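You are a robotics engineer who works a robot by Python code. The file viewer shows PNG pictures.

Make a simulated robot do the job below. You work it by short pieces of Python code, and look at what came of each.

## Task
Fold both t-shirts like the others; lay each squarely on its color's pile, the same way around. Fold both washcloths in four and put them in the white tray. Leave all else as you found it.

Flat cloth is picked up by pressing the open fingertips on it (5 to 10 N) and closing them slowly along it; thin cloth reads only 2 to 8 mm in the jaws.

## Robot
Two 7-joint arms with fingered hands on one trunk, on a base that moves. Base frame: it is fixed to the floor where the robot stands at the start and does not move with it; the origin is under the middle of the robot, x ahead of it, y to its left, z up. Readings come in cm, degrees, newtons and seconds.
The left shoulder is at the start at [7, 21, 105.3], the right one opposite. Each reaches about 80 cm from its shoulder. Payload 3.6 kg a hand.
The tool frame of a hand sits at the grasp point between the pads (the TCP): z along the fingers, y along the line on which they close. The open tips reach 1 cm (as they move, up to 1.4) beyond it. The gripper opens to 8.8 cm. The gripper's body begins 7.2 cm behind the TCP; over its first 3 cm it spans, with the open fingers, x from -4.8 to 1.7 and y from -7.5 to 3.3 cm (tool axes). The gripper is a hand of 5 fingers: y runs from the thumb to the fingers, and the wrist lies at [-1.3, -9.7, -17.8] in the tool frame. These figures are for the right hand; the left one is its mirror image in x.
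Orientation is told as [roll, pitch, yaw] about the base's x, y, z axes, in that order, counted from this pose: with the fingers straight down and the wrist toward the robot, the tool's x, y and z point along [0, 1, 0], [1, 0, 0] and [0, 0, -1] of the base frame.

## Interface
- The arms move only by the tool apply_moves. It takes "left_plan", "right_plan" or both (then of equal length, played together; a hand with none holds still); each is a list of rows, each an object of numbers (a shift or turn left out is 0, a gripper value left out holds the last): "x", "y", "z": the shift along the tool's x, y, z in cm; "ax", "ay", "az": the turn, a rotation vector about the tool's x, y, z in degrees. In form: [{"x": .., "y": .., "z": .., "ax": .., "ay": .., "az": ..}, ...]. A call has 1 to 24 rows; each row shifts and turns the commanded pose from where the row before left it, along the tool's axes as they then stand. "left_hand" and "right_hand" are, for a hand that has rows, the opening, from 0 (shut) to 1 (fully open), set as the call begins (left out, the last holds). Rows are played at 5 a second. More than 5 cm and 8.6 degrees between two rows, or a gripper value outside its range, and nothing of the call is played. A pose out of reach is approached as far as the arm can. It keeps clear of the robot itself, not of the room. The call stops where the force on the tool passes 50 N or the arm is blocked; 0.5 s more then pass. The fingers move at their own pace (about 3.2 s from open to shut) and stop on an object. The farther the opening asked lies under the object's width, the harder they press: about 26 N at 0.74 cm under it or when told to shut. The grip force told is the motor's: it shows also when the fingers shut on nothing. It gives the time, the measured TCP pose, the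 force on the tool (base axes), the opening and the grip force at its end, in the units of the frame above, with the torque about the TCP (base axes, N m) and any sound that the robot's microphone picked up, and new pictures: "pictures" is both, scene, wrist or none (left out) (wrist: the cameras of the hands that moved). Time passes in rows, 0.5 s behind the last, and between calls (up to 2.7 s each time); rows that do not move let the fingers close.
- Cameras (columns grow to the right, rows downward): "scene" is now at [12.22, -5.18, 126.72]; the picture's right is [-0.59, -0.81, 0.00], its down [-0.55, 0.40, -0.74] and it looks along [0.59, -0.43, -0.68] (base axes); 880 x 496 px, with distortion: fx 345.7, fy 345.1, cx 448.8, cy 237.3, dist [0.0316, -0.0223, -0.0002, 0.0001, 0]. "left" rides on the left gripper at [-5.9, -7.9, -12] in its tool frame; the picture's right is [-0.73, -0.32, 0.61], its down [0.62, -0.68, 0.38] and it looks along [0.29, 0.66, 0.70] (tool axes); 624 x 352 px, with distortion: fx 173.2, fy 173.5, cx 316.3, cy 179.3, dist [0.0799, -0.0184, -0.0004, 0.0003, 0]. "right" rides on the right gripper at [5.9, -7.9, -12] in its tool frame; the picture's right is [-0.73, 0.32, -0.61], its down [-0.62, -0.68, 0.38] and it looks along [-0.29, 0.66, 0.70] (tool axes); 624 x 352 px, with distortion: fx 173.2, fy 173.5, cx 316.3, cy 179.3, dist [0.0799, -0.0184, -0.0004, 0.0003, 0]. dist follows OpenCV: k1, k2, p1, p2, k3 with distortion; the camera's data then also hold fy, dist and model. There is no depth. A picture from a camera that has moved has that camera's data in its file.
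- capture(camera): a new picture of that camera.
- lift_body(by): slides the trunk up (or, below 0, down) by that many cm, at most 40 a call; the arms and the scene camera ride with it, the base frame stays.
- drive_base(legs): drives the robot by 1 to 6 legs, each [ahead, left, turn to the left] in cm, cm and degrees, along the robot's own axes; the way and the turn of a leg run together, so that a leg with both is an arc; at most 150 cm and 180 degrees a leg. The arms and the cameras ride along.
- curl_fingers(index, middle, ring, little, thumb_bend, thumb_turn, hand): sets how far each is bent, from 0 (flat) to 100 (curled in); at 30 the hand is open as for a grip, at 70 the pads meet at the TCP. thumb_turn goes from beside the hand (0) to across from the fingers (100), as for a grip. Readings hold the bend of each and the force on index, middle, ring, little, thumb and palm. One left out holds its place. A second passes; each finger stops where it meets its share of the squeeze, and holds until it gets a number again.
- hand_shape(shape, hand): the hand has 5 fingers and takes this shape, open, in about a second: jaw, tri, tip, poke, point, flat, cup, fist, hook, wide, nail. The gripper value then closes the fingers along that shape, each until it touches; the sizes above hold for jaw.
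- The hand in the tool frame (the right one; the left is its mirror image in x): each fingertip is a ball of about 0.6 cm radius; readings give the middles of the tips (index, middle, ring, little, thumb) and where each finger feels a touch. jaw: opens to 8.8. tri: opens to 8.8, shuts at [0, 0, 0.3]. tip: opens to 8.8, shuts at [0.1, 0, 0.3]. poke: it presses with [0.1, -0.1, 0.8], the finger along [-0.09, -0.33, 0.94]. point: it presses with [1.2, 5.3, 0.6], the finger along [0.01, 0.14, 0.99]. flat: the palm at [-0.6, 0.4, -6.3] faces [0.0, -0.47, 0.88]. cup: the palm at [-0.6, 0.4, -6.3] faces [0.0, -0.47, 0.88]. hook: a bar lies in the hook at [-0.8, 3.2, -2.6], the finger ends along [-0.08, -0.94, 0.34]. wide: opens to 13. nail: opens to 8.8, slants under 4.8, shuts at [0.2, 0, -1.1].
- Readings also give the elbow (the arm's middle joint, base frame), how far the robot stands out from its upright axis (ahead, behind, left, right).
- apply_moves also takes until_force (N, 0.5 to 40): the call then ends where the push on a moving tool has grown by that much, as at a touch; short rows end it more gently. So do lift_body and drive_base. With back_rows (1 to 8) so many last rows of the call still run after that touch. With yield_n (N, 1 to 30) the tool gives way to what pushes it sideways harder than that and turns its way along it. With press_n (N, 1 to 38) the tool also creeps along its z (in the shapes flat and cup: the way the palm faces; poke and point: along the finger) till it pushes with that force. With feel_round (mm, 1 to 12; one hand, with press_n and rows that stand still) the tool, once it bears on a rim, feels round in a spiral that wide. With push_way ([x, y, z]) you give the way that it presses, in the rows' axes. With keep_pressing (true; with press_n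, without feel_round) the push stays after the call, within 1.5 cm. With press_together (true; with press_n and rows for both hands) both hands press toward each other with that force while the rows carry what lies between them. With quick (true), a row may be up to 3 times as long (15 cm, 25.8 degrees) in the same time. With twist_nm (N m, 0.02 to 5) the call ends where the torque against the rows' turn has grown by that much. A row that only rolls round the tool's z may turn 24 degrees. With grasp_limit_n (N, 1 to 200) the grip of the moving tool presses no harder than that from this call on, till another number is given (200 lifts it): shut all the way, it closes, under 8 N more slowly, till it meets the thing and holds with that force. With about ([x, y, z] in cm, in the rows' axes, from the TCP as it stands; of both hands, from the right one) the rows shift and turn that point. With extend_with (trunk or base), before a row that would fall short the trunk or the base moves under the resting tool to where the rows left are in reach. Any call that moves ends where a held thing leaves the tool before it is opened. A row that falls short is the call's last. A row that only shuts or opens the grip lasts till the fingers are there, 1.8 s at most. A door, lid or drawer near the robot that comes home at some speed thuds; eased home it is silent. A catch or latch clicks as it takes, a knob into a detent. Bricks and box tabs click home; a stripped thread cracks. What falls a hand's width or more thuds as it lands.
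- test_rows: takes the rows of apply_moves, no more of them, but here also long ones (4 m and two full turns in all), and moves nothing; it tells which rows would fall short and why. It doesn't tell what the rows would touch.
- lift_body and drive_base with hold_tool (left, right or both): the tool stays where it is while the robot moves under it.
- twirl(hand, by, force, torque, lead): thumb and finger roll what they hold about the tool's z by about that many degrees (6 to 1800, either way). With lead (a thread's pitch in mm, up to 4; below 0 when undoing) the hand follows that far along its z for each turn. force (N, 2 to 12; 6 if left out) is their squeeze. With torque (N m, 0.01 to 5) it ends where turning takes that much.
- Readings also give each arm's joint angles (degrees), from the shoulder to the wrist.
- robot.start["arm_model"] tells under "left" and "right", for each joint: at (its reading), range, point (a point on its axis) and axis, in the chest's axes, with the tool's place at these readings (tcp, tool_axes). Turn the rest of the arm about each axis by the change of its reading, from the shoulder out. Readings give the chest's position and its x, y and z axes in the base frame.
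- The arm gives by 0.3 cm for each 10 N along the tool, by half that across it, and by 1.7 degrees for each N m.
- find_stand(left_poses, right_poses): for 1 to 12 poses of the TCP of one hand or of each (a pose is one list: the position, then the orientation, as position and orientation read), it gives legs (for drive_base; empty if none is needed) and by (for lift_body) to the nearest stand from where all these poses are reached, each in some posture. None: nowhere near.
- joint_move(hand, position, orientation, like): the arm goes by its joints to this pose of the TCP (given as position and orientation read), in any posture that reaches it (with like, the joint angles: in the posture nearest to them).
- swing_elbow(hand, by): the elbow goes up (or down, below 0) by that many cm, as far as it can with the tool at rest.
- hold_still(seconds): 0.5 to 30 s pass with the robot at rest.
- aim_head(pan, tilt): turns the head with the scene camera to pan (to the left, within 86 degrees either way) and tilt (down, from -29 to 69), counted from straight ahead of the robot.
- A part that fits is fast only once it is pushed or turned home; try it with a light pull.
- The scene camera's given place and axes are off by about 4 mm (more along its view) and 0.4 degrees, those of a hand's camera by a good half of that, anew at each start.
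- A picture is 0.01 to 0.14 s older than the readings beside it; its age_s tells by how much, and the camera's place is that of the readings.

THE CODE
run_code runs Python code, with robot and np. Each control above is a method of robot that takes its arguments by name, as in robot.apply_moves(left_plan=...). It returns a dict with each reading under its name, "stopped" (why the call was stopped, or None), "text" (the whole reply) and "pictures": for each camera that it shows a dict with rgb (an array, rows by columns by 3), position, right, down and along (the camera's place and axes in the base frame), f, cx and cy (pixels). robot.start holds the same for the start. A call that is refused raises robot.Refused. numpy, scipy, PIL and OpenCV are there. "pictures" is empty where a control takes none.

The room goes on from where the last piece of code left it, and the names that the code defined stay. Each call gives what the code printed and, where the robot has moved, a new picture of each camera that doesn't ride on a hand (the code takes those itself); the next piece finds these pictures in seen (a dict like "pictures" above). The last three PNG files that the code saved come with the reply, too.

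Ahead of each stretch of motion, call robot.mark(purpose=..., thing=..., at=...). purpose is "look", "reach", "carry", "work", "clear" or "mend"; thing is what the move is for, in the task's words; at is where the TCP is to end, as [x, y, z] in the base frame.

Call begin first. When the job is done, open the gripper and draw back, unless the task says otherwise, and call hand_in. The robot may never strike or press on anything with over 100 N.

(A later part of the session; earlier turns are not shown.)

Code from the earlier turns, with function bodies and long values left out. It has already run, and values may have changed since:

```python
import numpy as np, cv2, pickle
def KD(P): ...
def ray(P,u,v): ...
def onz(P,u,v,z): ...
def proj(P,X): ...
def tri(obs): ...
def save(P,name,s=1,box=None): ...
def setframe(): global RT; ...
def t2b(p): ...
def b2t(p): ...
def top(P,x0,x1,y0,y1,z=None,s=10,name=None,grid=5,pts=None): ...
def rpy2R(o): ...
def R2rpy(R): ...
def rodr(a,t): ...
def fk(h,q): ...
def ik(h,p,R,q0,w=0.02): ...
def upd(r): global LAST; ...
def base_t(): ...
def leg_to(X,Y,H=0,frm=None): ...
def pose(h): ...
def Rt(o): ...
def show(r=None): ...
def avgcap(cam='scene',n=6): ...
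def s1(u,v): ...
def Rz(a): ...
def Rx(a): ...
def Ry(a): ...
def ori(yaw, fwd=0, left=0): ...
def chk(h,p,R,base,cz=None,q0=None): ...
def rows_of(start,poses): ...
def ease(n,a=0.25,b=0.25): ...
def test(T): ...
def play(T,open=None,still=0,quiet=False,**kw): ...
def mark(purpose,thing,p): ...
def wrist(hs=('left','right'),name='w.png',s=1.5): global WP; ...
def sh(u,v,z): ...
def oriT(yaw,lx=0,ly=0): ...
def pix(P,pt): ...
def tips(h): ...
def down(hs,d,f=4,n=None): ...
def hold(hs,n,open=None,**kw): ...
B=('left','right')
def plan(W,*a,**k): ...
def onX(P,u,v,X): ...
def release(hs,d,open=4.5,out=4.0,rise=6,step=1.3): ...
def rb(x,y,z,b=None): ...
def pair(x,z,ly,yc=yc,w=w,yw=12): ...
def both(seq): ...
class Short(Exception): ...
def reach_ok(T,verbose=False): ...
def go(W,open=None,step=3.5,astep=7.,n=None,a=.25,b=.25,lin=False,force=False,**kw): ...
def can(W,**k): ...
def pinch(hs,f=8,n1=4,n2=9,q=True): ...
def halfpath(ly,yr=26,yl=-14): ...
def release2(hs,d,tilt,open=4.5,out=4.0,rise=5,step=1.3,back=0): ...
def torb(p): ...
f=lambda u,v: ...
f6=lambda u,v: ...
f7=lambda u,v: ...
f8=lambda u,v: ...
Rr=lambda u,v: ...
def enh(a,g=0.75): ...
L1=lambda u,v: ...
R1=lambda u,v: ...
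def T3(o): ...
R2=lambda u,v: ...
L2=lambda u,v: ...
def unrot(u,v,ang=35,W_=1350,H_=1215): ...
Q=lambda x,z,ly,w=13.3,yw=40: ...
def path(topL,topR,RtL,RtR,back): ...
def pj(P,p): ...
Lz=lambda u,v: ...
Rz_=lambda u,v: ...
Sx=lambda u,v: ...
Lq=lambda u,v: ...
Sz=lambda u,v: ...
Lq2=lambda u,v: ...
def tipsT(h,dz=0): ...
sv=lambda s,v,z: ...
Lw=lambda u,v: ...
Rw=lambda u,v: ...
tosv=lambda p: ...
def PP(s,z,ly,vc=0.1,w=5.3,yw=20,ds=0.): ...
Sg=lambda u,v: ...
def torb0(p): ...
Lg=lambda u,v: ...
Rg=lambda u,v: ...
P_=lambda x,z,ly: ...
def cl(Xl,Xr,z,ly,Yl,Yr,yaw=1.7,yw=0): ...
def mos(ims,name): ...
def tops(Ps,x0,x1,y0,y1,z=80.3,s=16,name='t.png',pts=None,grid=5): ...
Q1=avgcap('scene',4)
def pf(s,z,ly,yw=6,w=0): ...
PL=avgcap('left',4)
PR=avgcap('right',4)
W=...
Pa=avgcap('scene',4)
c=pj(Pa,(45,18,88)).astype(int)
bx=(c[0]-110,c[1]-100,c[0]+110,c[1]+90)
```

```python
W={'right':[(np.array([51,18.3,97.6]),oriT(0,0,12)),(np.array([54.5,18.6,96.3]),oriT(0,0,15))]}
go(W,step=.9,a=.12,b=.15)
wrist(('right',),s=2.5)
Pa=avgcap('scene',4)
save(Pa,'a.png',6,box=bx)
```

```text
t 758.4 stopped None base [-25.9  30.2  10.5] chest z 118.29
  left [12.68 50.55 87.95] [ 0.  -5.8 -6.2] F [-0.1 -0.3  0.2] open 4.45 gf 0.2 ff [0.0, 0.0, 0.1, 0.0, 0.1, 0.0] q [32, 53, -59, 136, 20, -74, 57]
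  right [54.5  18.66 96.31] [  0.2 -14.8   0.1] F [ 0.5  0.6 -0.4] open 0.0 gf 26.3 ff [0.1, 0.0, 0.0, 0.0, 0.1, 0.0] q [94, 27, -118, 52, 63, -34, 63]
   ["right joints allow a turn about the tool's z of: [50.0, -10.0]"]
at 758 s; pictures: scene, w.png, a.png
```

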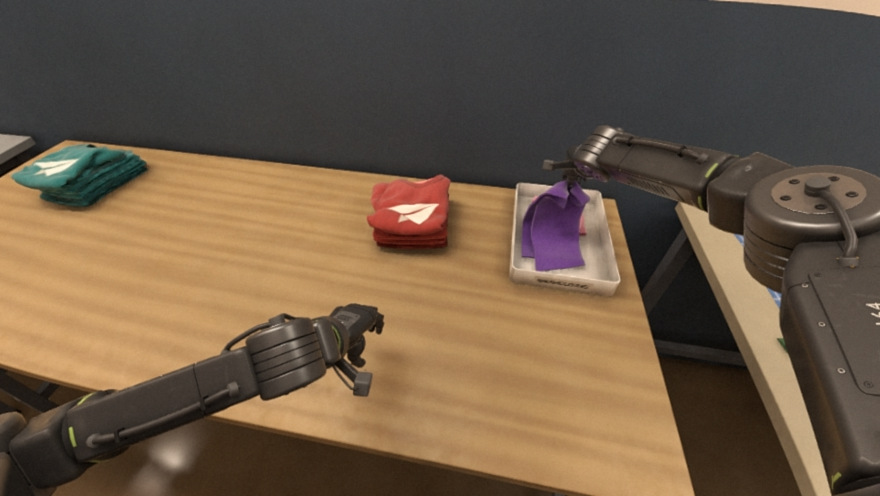

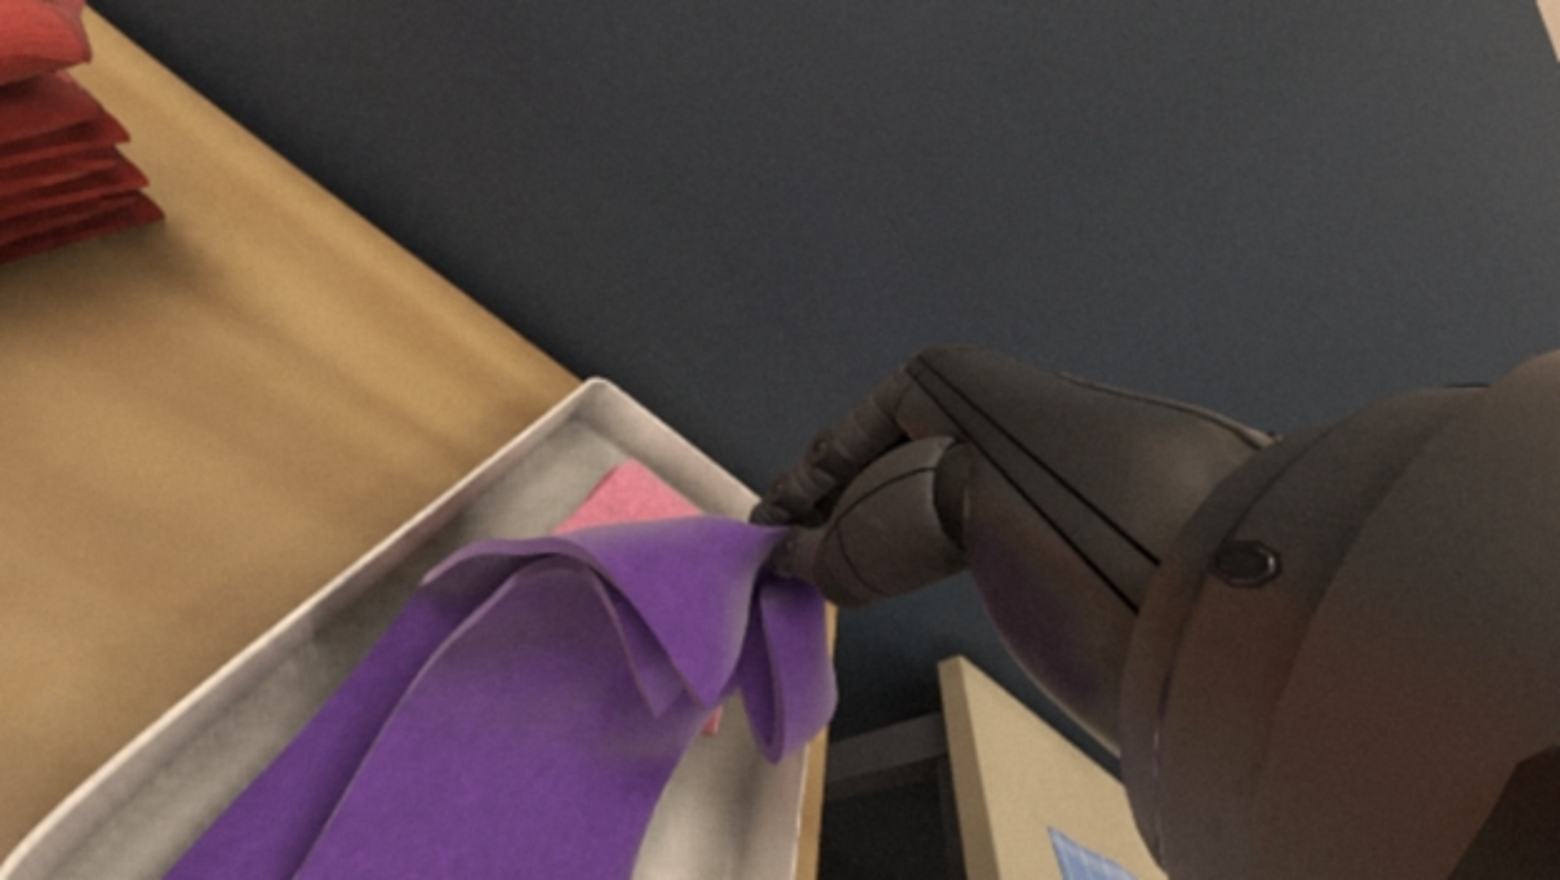

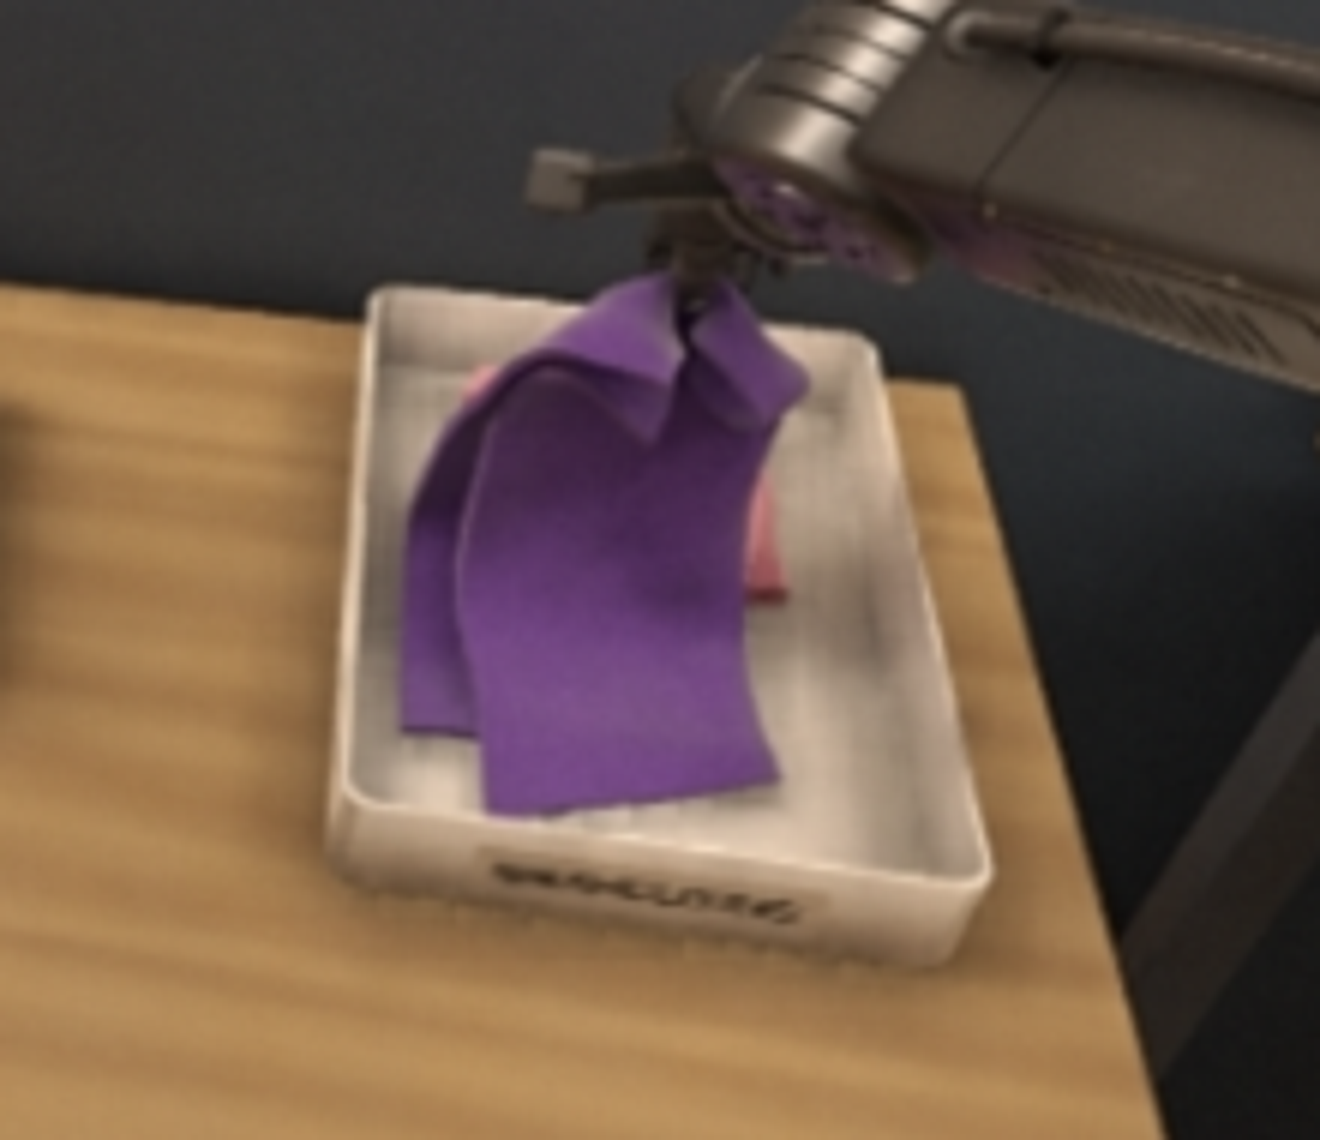

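```python
for ly in (-10,-20,-30):
  for X in (38,43):
    W={'right':[(np.array([49,18.2,101.5]),oriT(0,0,4)),(np.array([X,17.8,106.5]),oriT(0,0,ly))]}
    print(ly,X,end=' ');can(W,step=3)
for b in ((-25.9,30.2,10.5),(-22,40,20)):
 for cz in (None,126):
  print(b,cz,[chk('right',np.array(p,float),R,b,cz=cz)[0] for p,R in (((40,17.8,105),oriT(0,0,-25)),((46,17.8,99),oriT(0,0,-22)),((51,17.8,93),oriT(0,0,-18)),((47,17.8,88),oriT(0,0,-8)),((43,17.8,84),oriT(0,0,0)))])
```

```text
-10 38 8 rows: every row is in reach
-10 43 7 rows: every row is in reach
-20 38 8 rows: every row is in reach
-20 43 8 rows: every row is in reach
-30 38 9 rows: every row is in reach
-30 43 9 rows: every row is in reach
(-25.9, 30.2, 10.5) None [0.0, 0.0, 2.6, 0.0, 0.0]
(-25.9, 30.2, 10.5) 126 [0.0, 0.0, 3.6, 0.0, 0.0]
(-22, 40, 20) None [0.0, 0.0, 0.0, 0.0, 0.0]
(-22, 40, 20) 126 [0.0, 0.0, 0.0, 0.0, 0.0]
at 758 s; pictures: scene
```

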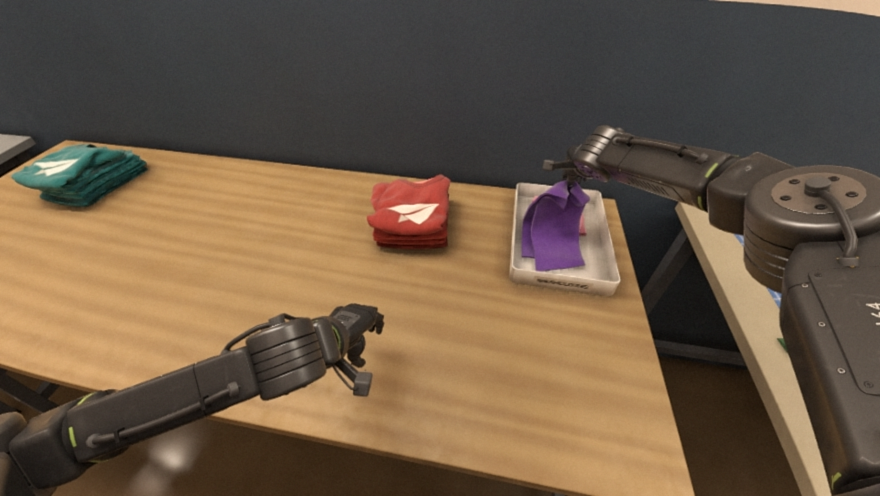

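```python
mark('mend','purple washcloth',(43,17.8,106.5))
W={'right':[(np.array([49,18.2,101.5]),oriT(0,0,0)),(np.array([43,17.8,106.5]),oriT(0,0,-30))]}
go(W,step=1.6,astep=4)
wrist(('right',),s=2.5)
Pa=avgcap('scene',4)
bx=(470,110,690,320)
save(Pa,'a.png',6,box=bx)
```

```text
t 762.0 stopped None base [-25.9  30.2  10.5] chest z 118.07
  left [12.68 50.56 87.96] [ 0.  -5.8 -6.2] F [-0.3 -0.3  0.2] open 4.45 gf 0.0 ff [0.0, 0.1, 0.0, 0.0, 0.0, 0.0] q [33, 53, -59, 137, 20, -74, 56]
  right [ 43.11  17.87 106.53] [-0.  29.7 -0.3] F [-0.9 -1.1 -0.6] open 0.0 gf 25.9 ff [0.0, 0.0, 0.1, 0.0, 0.0, 0.0] q [109, 15, -137, 29, 133, -81, 17]
   ["right joints allow a turn about the tool's z of: [0.0, -10.0]"]
at 763 s; pictures: scene, w.png, a.png
```

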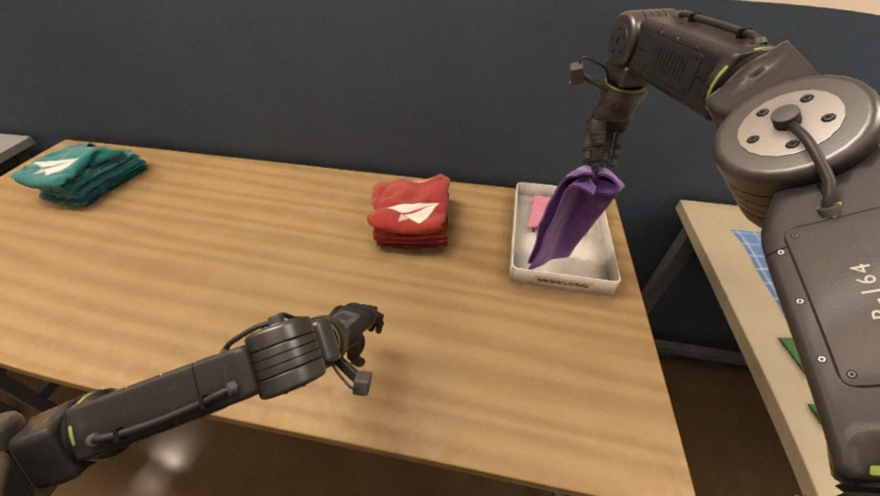

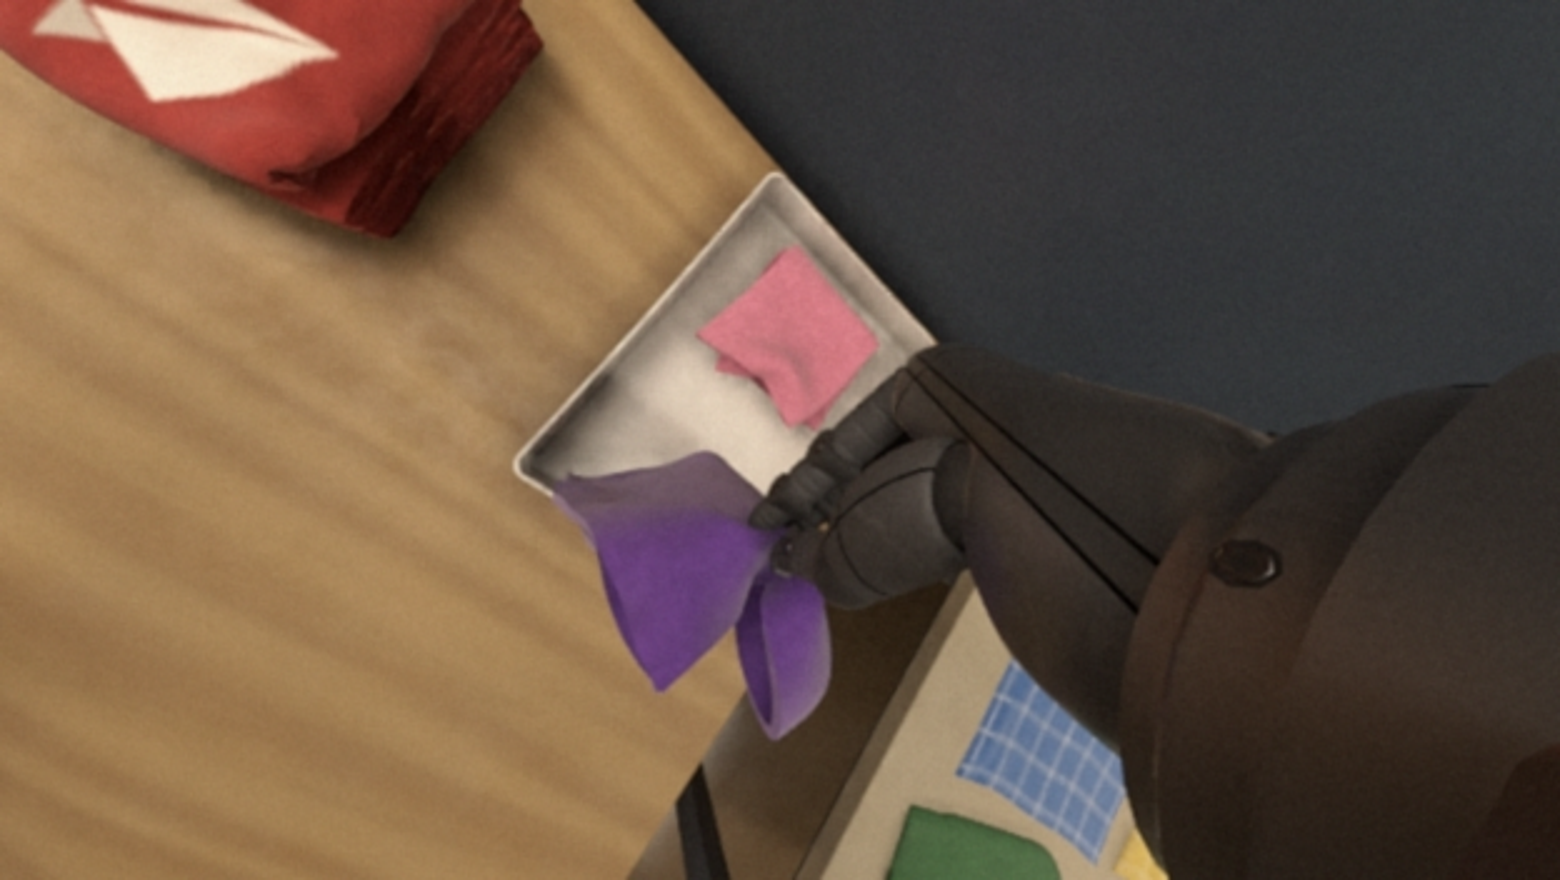

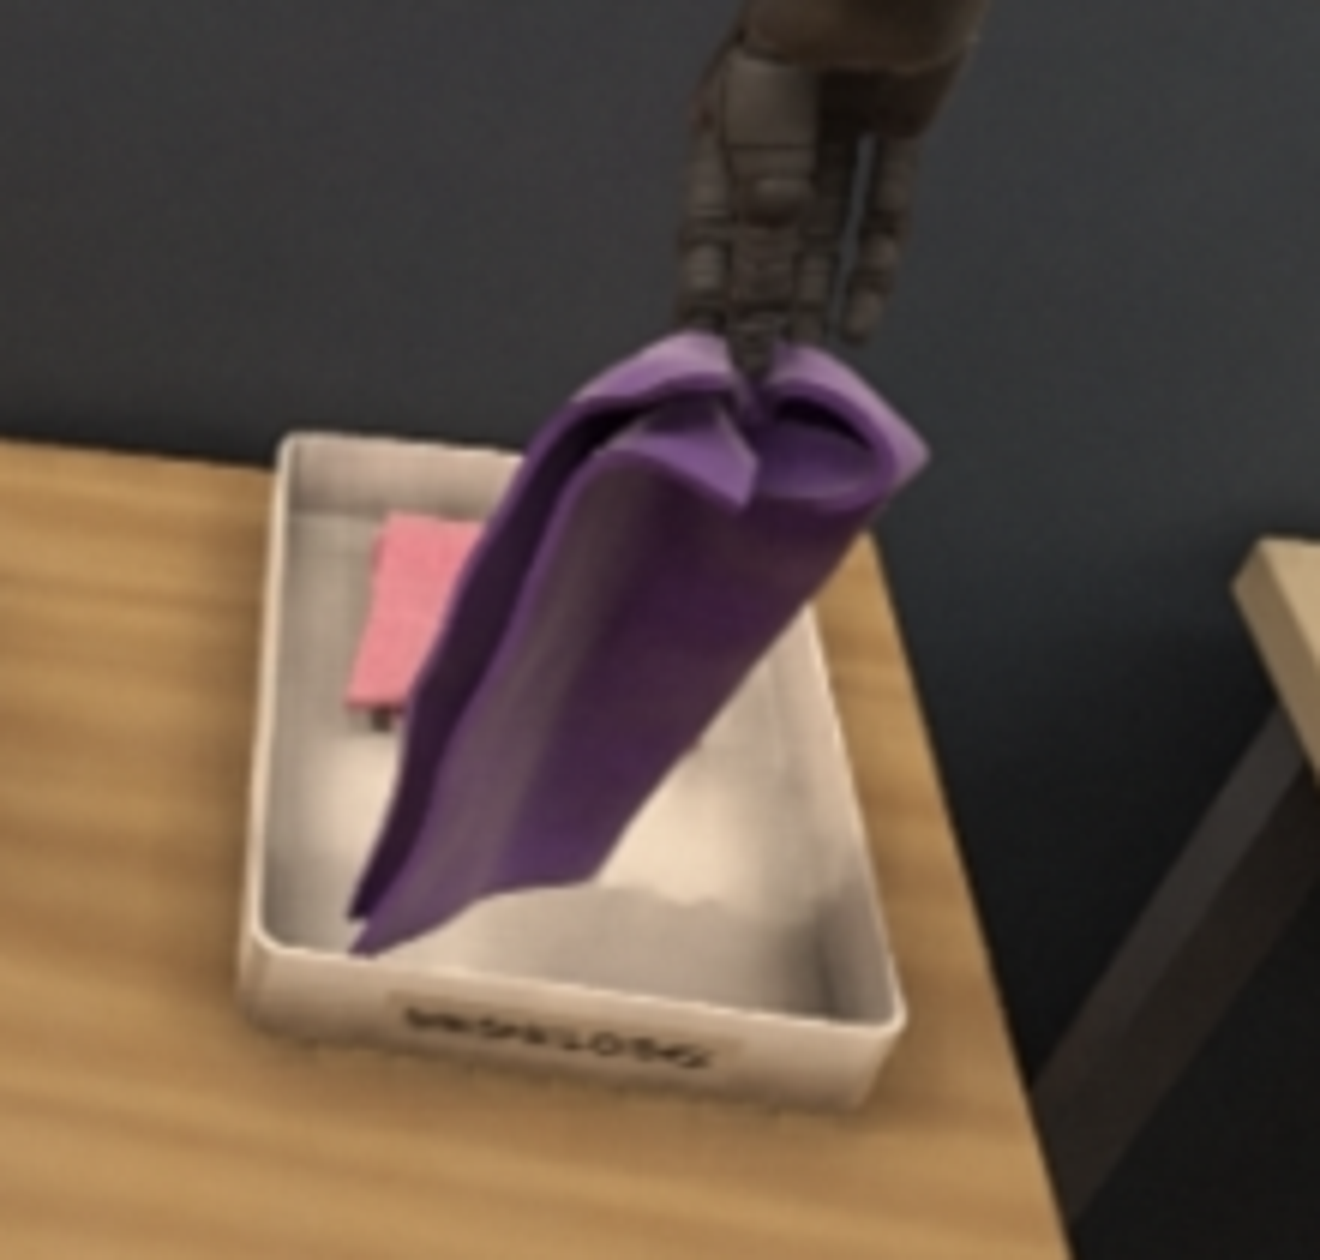

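```python
mark('mend','purple washcloth',(19,18.2,82.4))
W={'right':[(np.array([38,18.0,104.5]),oriT(0,0,-16)),(np.array([31,18.2,98.5]),oriT(0,0,-6)),(np.array([24,18.2,89.5]),oriT(0,0,0)),(np.array([19.5,18.2,84.5]),oriT(0,0,2)),(np.array([18.3,18.2,82.5]),oriT(0,0,2))]}
print(can(W,step=1.6,astep=4))
go(W,step=1.6,astep=4)
wrist(('right',),s=2.5)
Pa=avgcap('scene',4)
bx=(480,200,700,410)
save(Pa,'a.png',6,box=bx)
```

```text
27 rows: every row is in reach
True
t 769.1 stopped None base [-25.9  30.2  10.5] chest z 118.29
  left [12.67 50.54 87.96] [ 0.  -5.8 -6.2] F [-0.7 -0.2  0.3] open 4.45 gf 0.1 ff [0.0, 0.0, 0.0, 0.0, 0.1, 0.0] q [32, 53, -59, 136, 20, -74, 56]
  right [18.12 18.07 82.56] [ 0.2 -1.9 -0.1] F [0.3 0.5 0.1] open 0.0 gf 25.8 ff [0.1, 0.0, 0.0, 0.0, 0.0, 0.0] q [88, 52, -131, 132, 17, -73, 116]
   ["right joints allow a turn about the tool's z of: [60.0, -60.0]"]
at 769 s; pictures: scene, w.png, a.png
```

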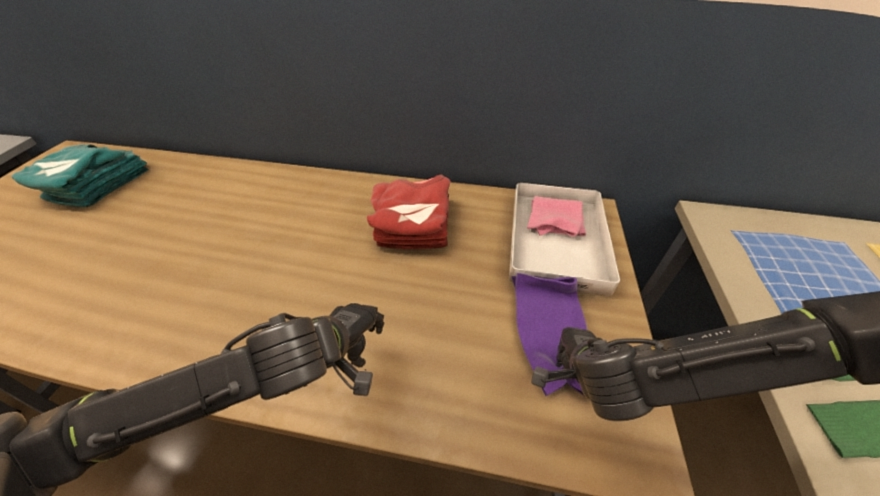

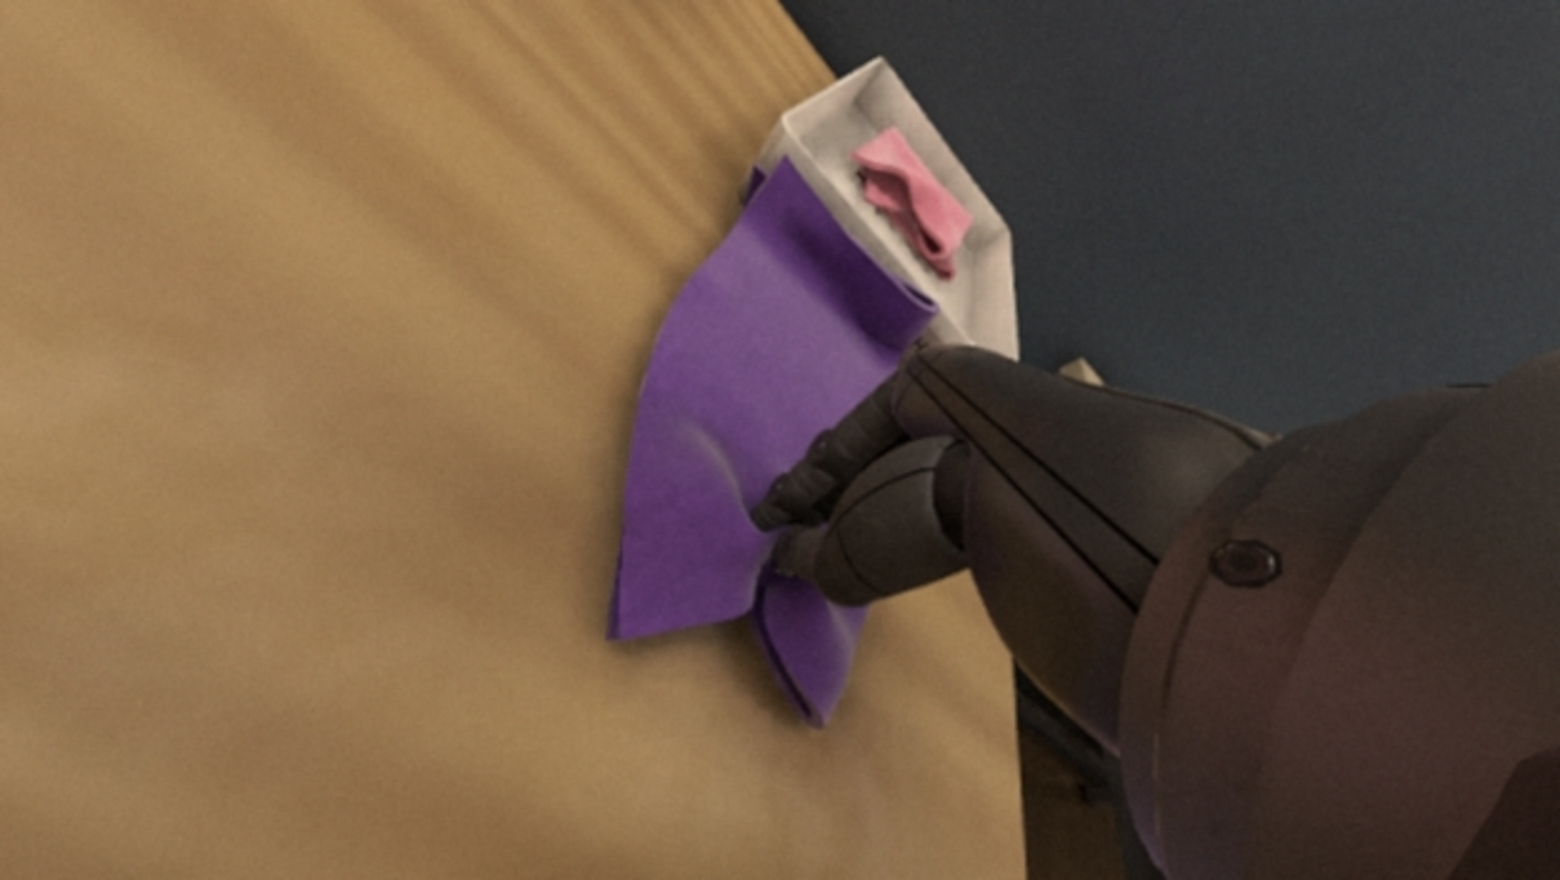

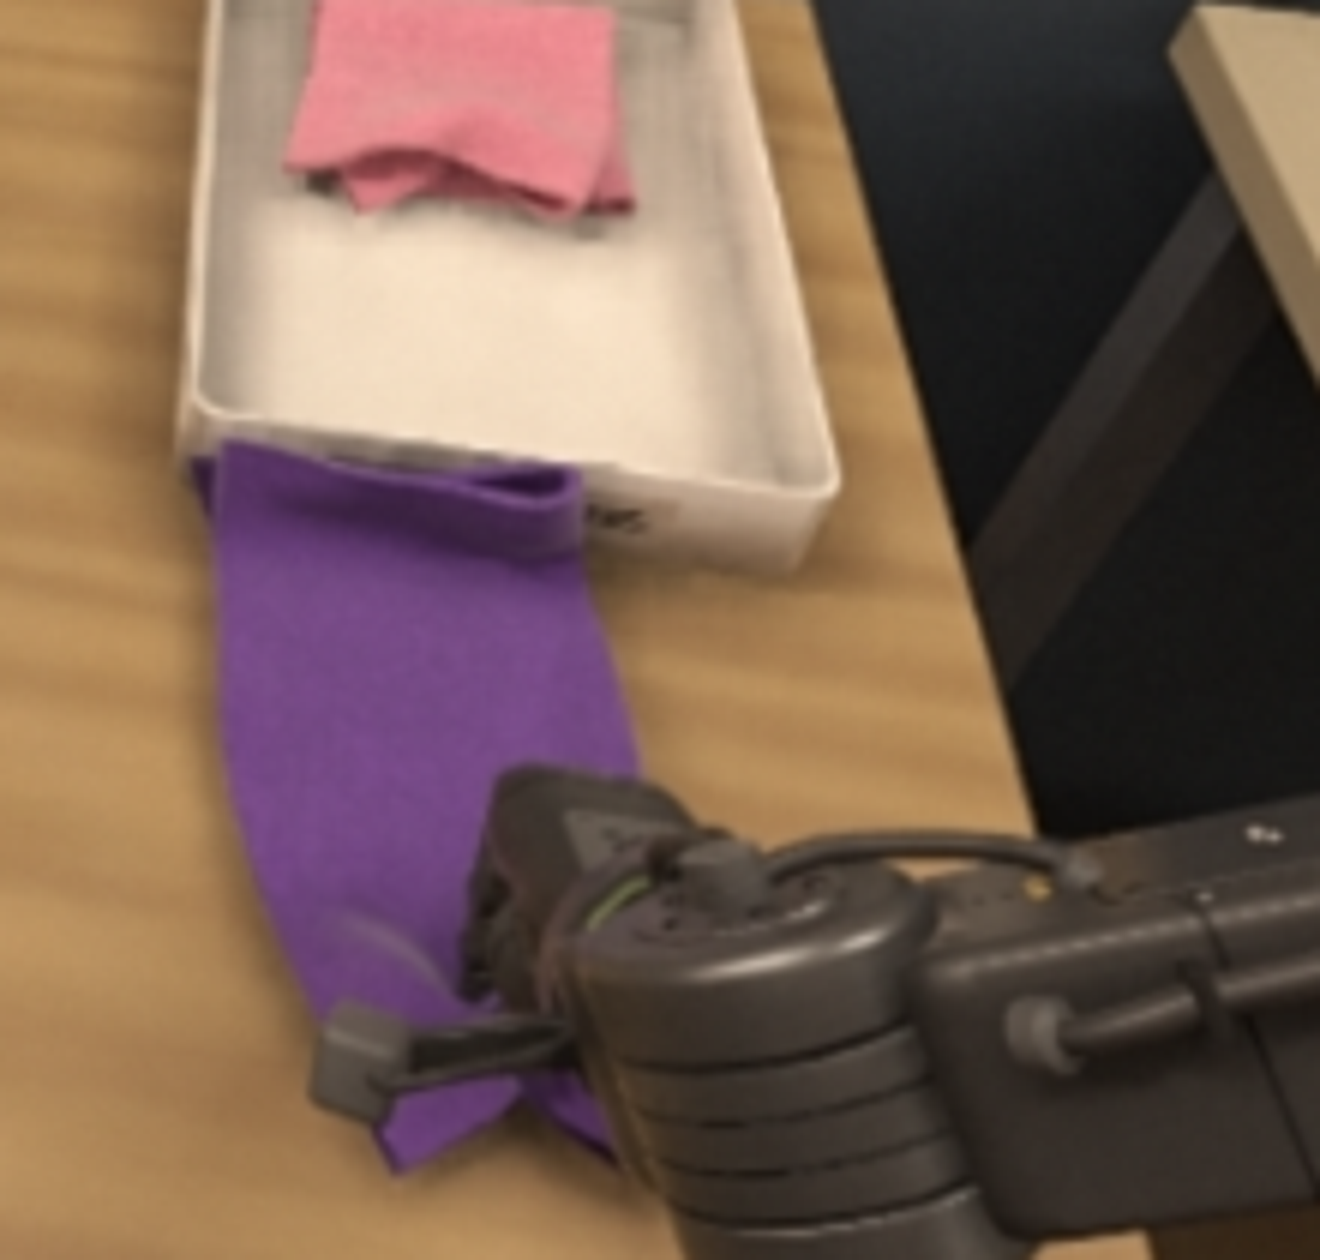

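```python
mark('clear','purple washcloth',(17,13,90))
W={'right':[(np.array([18.0,18.1,82.5]),oriT(0,0,2)),(np.array([17.0,18.1,82.7]),oriT(0,0,2)),(np.array([16,17.6,84.5]),oriT(0,0,2)),(np.array([18,16,91]),oriT(14,0,2))]}
go(W,open=4.0,step=.8,a=.6,b=.12)
wrist(('right',),s=2.5)
Pa=avgcap('scene',4);PR=avgcap('right',4)
save(Pa,'a.png',6,box=bx)
tops([PR,Pa],8,40,4,34,s=22,z=81,grid=2)
```

```text
t 773.0 stopped None base [-25.9  30.2  10.5] chest z 118.28
  left [12.68 50.52 87.96] [ 0.  -5.8 -6.2] F [-0.7 -0.3  0.8] open 4.45 gf 0.1 ff [0.0, 0.1, 0.0, 0.0, 0.1, 0.0] q [32, 53, -59, 136, 20, -74, 56]
  right [17.99 15.95 91.05] [-0.4 -1.9 14.4] F [ 0.5  0.3 -0.4] open 4.07 gf 0.2 ff [0.1, 0.0, 0.0, 0.0, 0.0, 0.0] q [96, 71, -122, 141, 30, -64, 84]
   ["right joints allow a turn about the tool's z of: [20.0, -240.0]"]
at 773 s; pictures: scene, w.png, a.png, t.png
```

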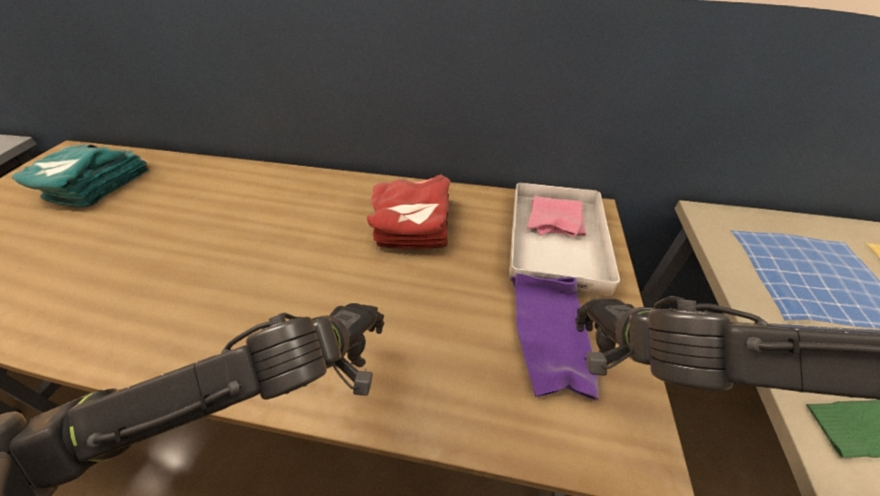

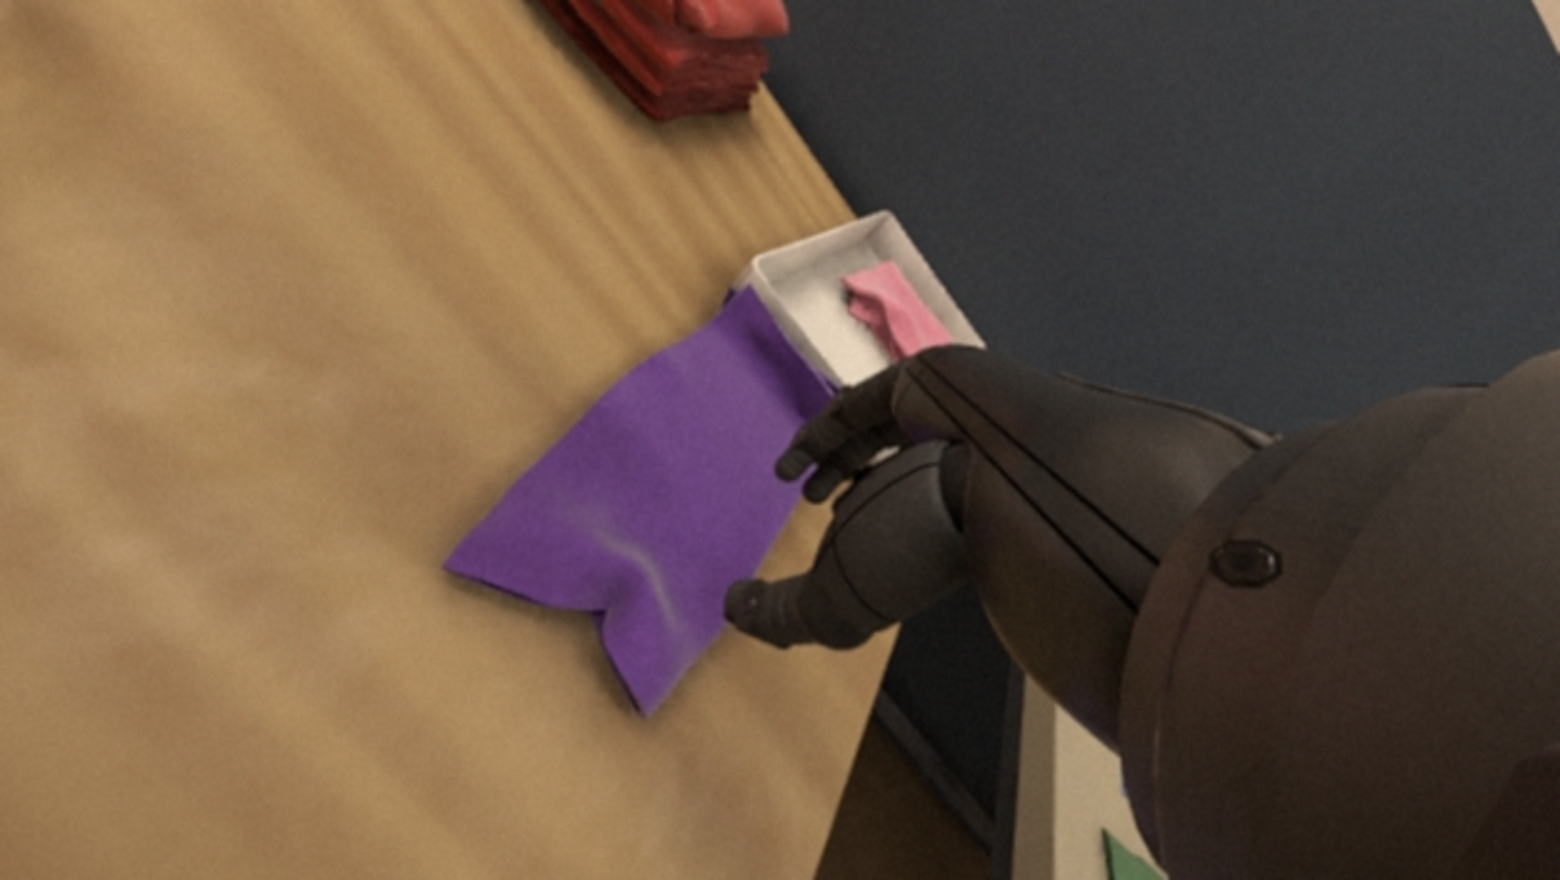

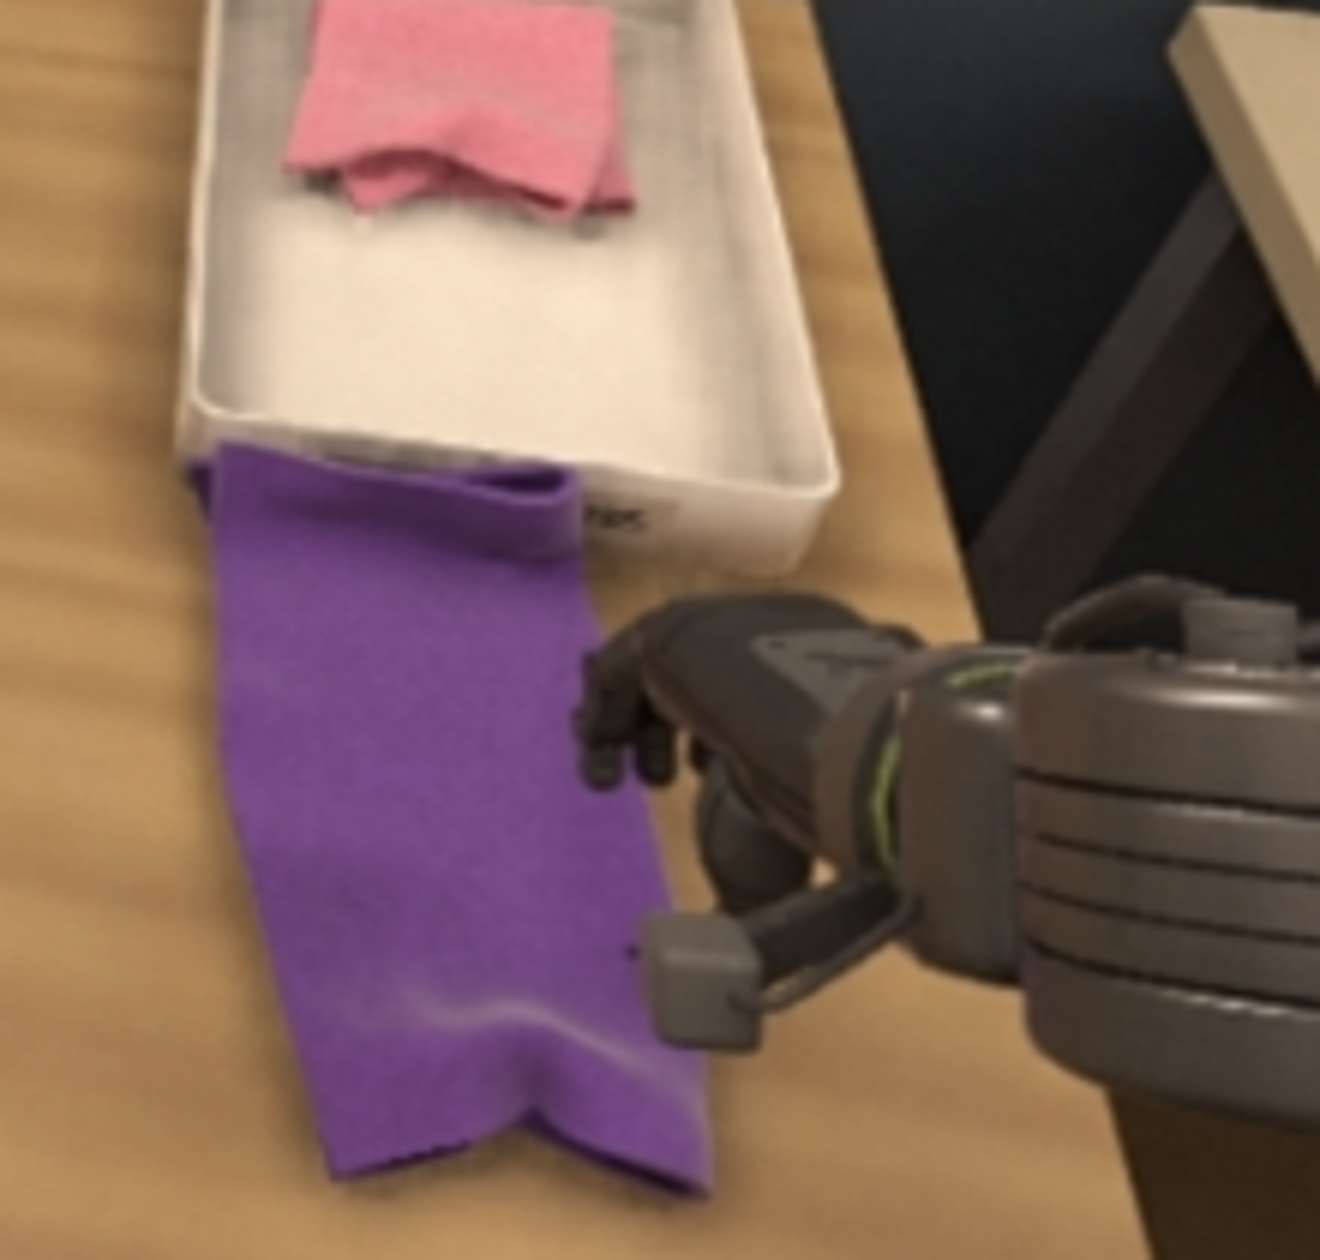

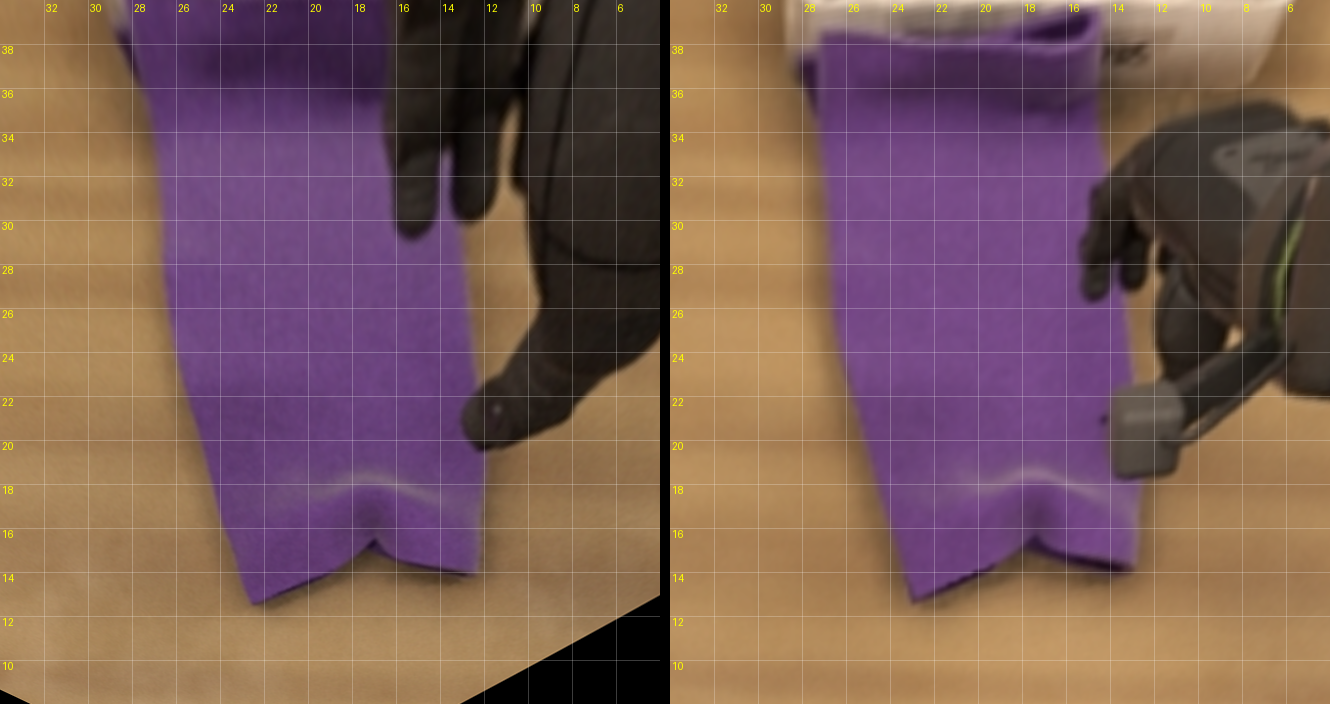

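```python
R_=oriT(0,14,0);print(R_.round(2))
b=(-25,18.2,0)
def tw(X,z,ly,w=4.9,yw=12,rl=6,Y=18.2,yaw=0):
    a=np.radians(yaw);l=np.array([-np.sin(a),np.cos(a),0]);c=np.array([X,Y,z])
    return ((c+w*l,oriT(yaw-yw,-rl*SG,ly)),(c-w*l,oriT(yaw+yw,rl*SG,ly)))
SG=1 if oriT(0,14,0)[1,2]>0 else -1   # right hand: fingers point to +Y (inward)
print(SG,tw(16.5,82,0,rl=14)[1][1][:,2].round(2))
for a in ((16.5,82,4,3.9,5,14,17.9,7),(25,105,10),(45,101,25),(53,96,38),(51.5,92,35),(47,88,20),(42.5,83.5,5)):
    q=tw(*a);print(a,[chk(h,q[i][0],q[i][1],b) for i,h in enumerate(B)])
```

```text
[[ 0.    1.    0.  ]
 [ 0.97  0.    0.24]
 [ 0.24  0.   -0.97]]
1 [-0.05  0.24 -0.97]
(16.5, 82, 4, 3.9, 5, 14, 17.9, 7) [(0.0, [45, 37, -86, 124, 6, -78, 97]), (0.0, [47, 43, -84, 123, 14, -62, 83])]
(25, 105, 10) [(0.0, [111, 39, -109, 124, 53, -62, 90]), (0.0, [110, 39, -108, 124, 53, -62, 90])]
(45, 101, 25) [(0.0, [75, 26, -77, 81, 29, -48, 62]), (0.0, [75, 27, -77, 81, 30, -48, 61])]
(53, 96, 38) [(0.0, [64, 12, -64, 52, 3, -24, 64]), (0.0, [64, 12, -64, 52, 3, -24, 64])]
(51.5, 92, 35) [(0.0, [60, 13, -64, 52, 3, -25, 64]), (0.0, [60, 13, -64, 53, 3, -24, 63])]
(47, 88, 20) [(0.0, [60, 16, -68, 60, 25, -37, 49]), (0.0, [60, 16, -68, 60, 25, -37, 48])]
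(42.5, 83.5, 5) [(0.0, [63, 17, -76, 60, 43, -44, 43]), (0.0, [63, 17, -76, 60, 43, -44, 43])]
at 773 s; pictures: none, as the robot has not moved
```

```python
mark('reach','purple washcloth',(17,14,81.8))
upd(robot.drive_base(legs=[leg_to(-25,18.2,0)]))
H=base_t()[2];show()
Pa=avgcap('scene',3)
W=both([tw(17,87,4,7,10,9,17.9,7),tw(16.6,83.4,4,3.95,5,14,17.9,7)])
print(can(W,step=2))
tops([Pa],8,40,4,34,s=22,z=81,grid=2)
```

```text
t 774.7 stopped None base [-24.9  18.    0.2] chest z 118.28
  left [16.57 31.18 87.99] [  0.1  -5.8 -16.5] F [-0.9  0.3  0.3] open 4.45 gf 0.0 ff [0.0, 0.1, 0.0, 0.1, 0.1, 0.0] q [32, 53, -59, 136, 20, -74, 56]
  right [15.61 -3.8  91.03] [-0.3 -2.   4. ] F [ 0.4  0.2 -0.5] open 4.07 gf 0.0 ff [0.0, 0.1, 0.0, 0.0, 0.0, 0.1] q [96, 71, -122, 141, 30, -64, 84]
13 rows: every row is in reach
True
at 775 s; pictures: scene, t.png
```

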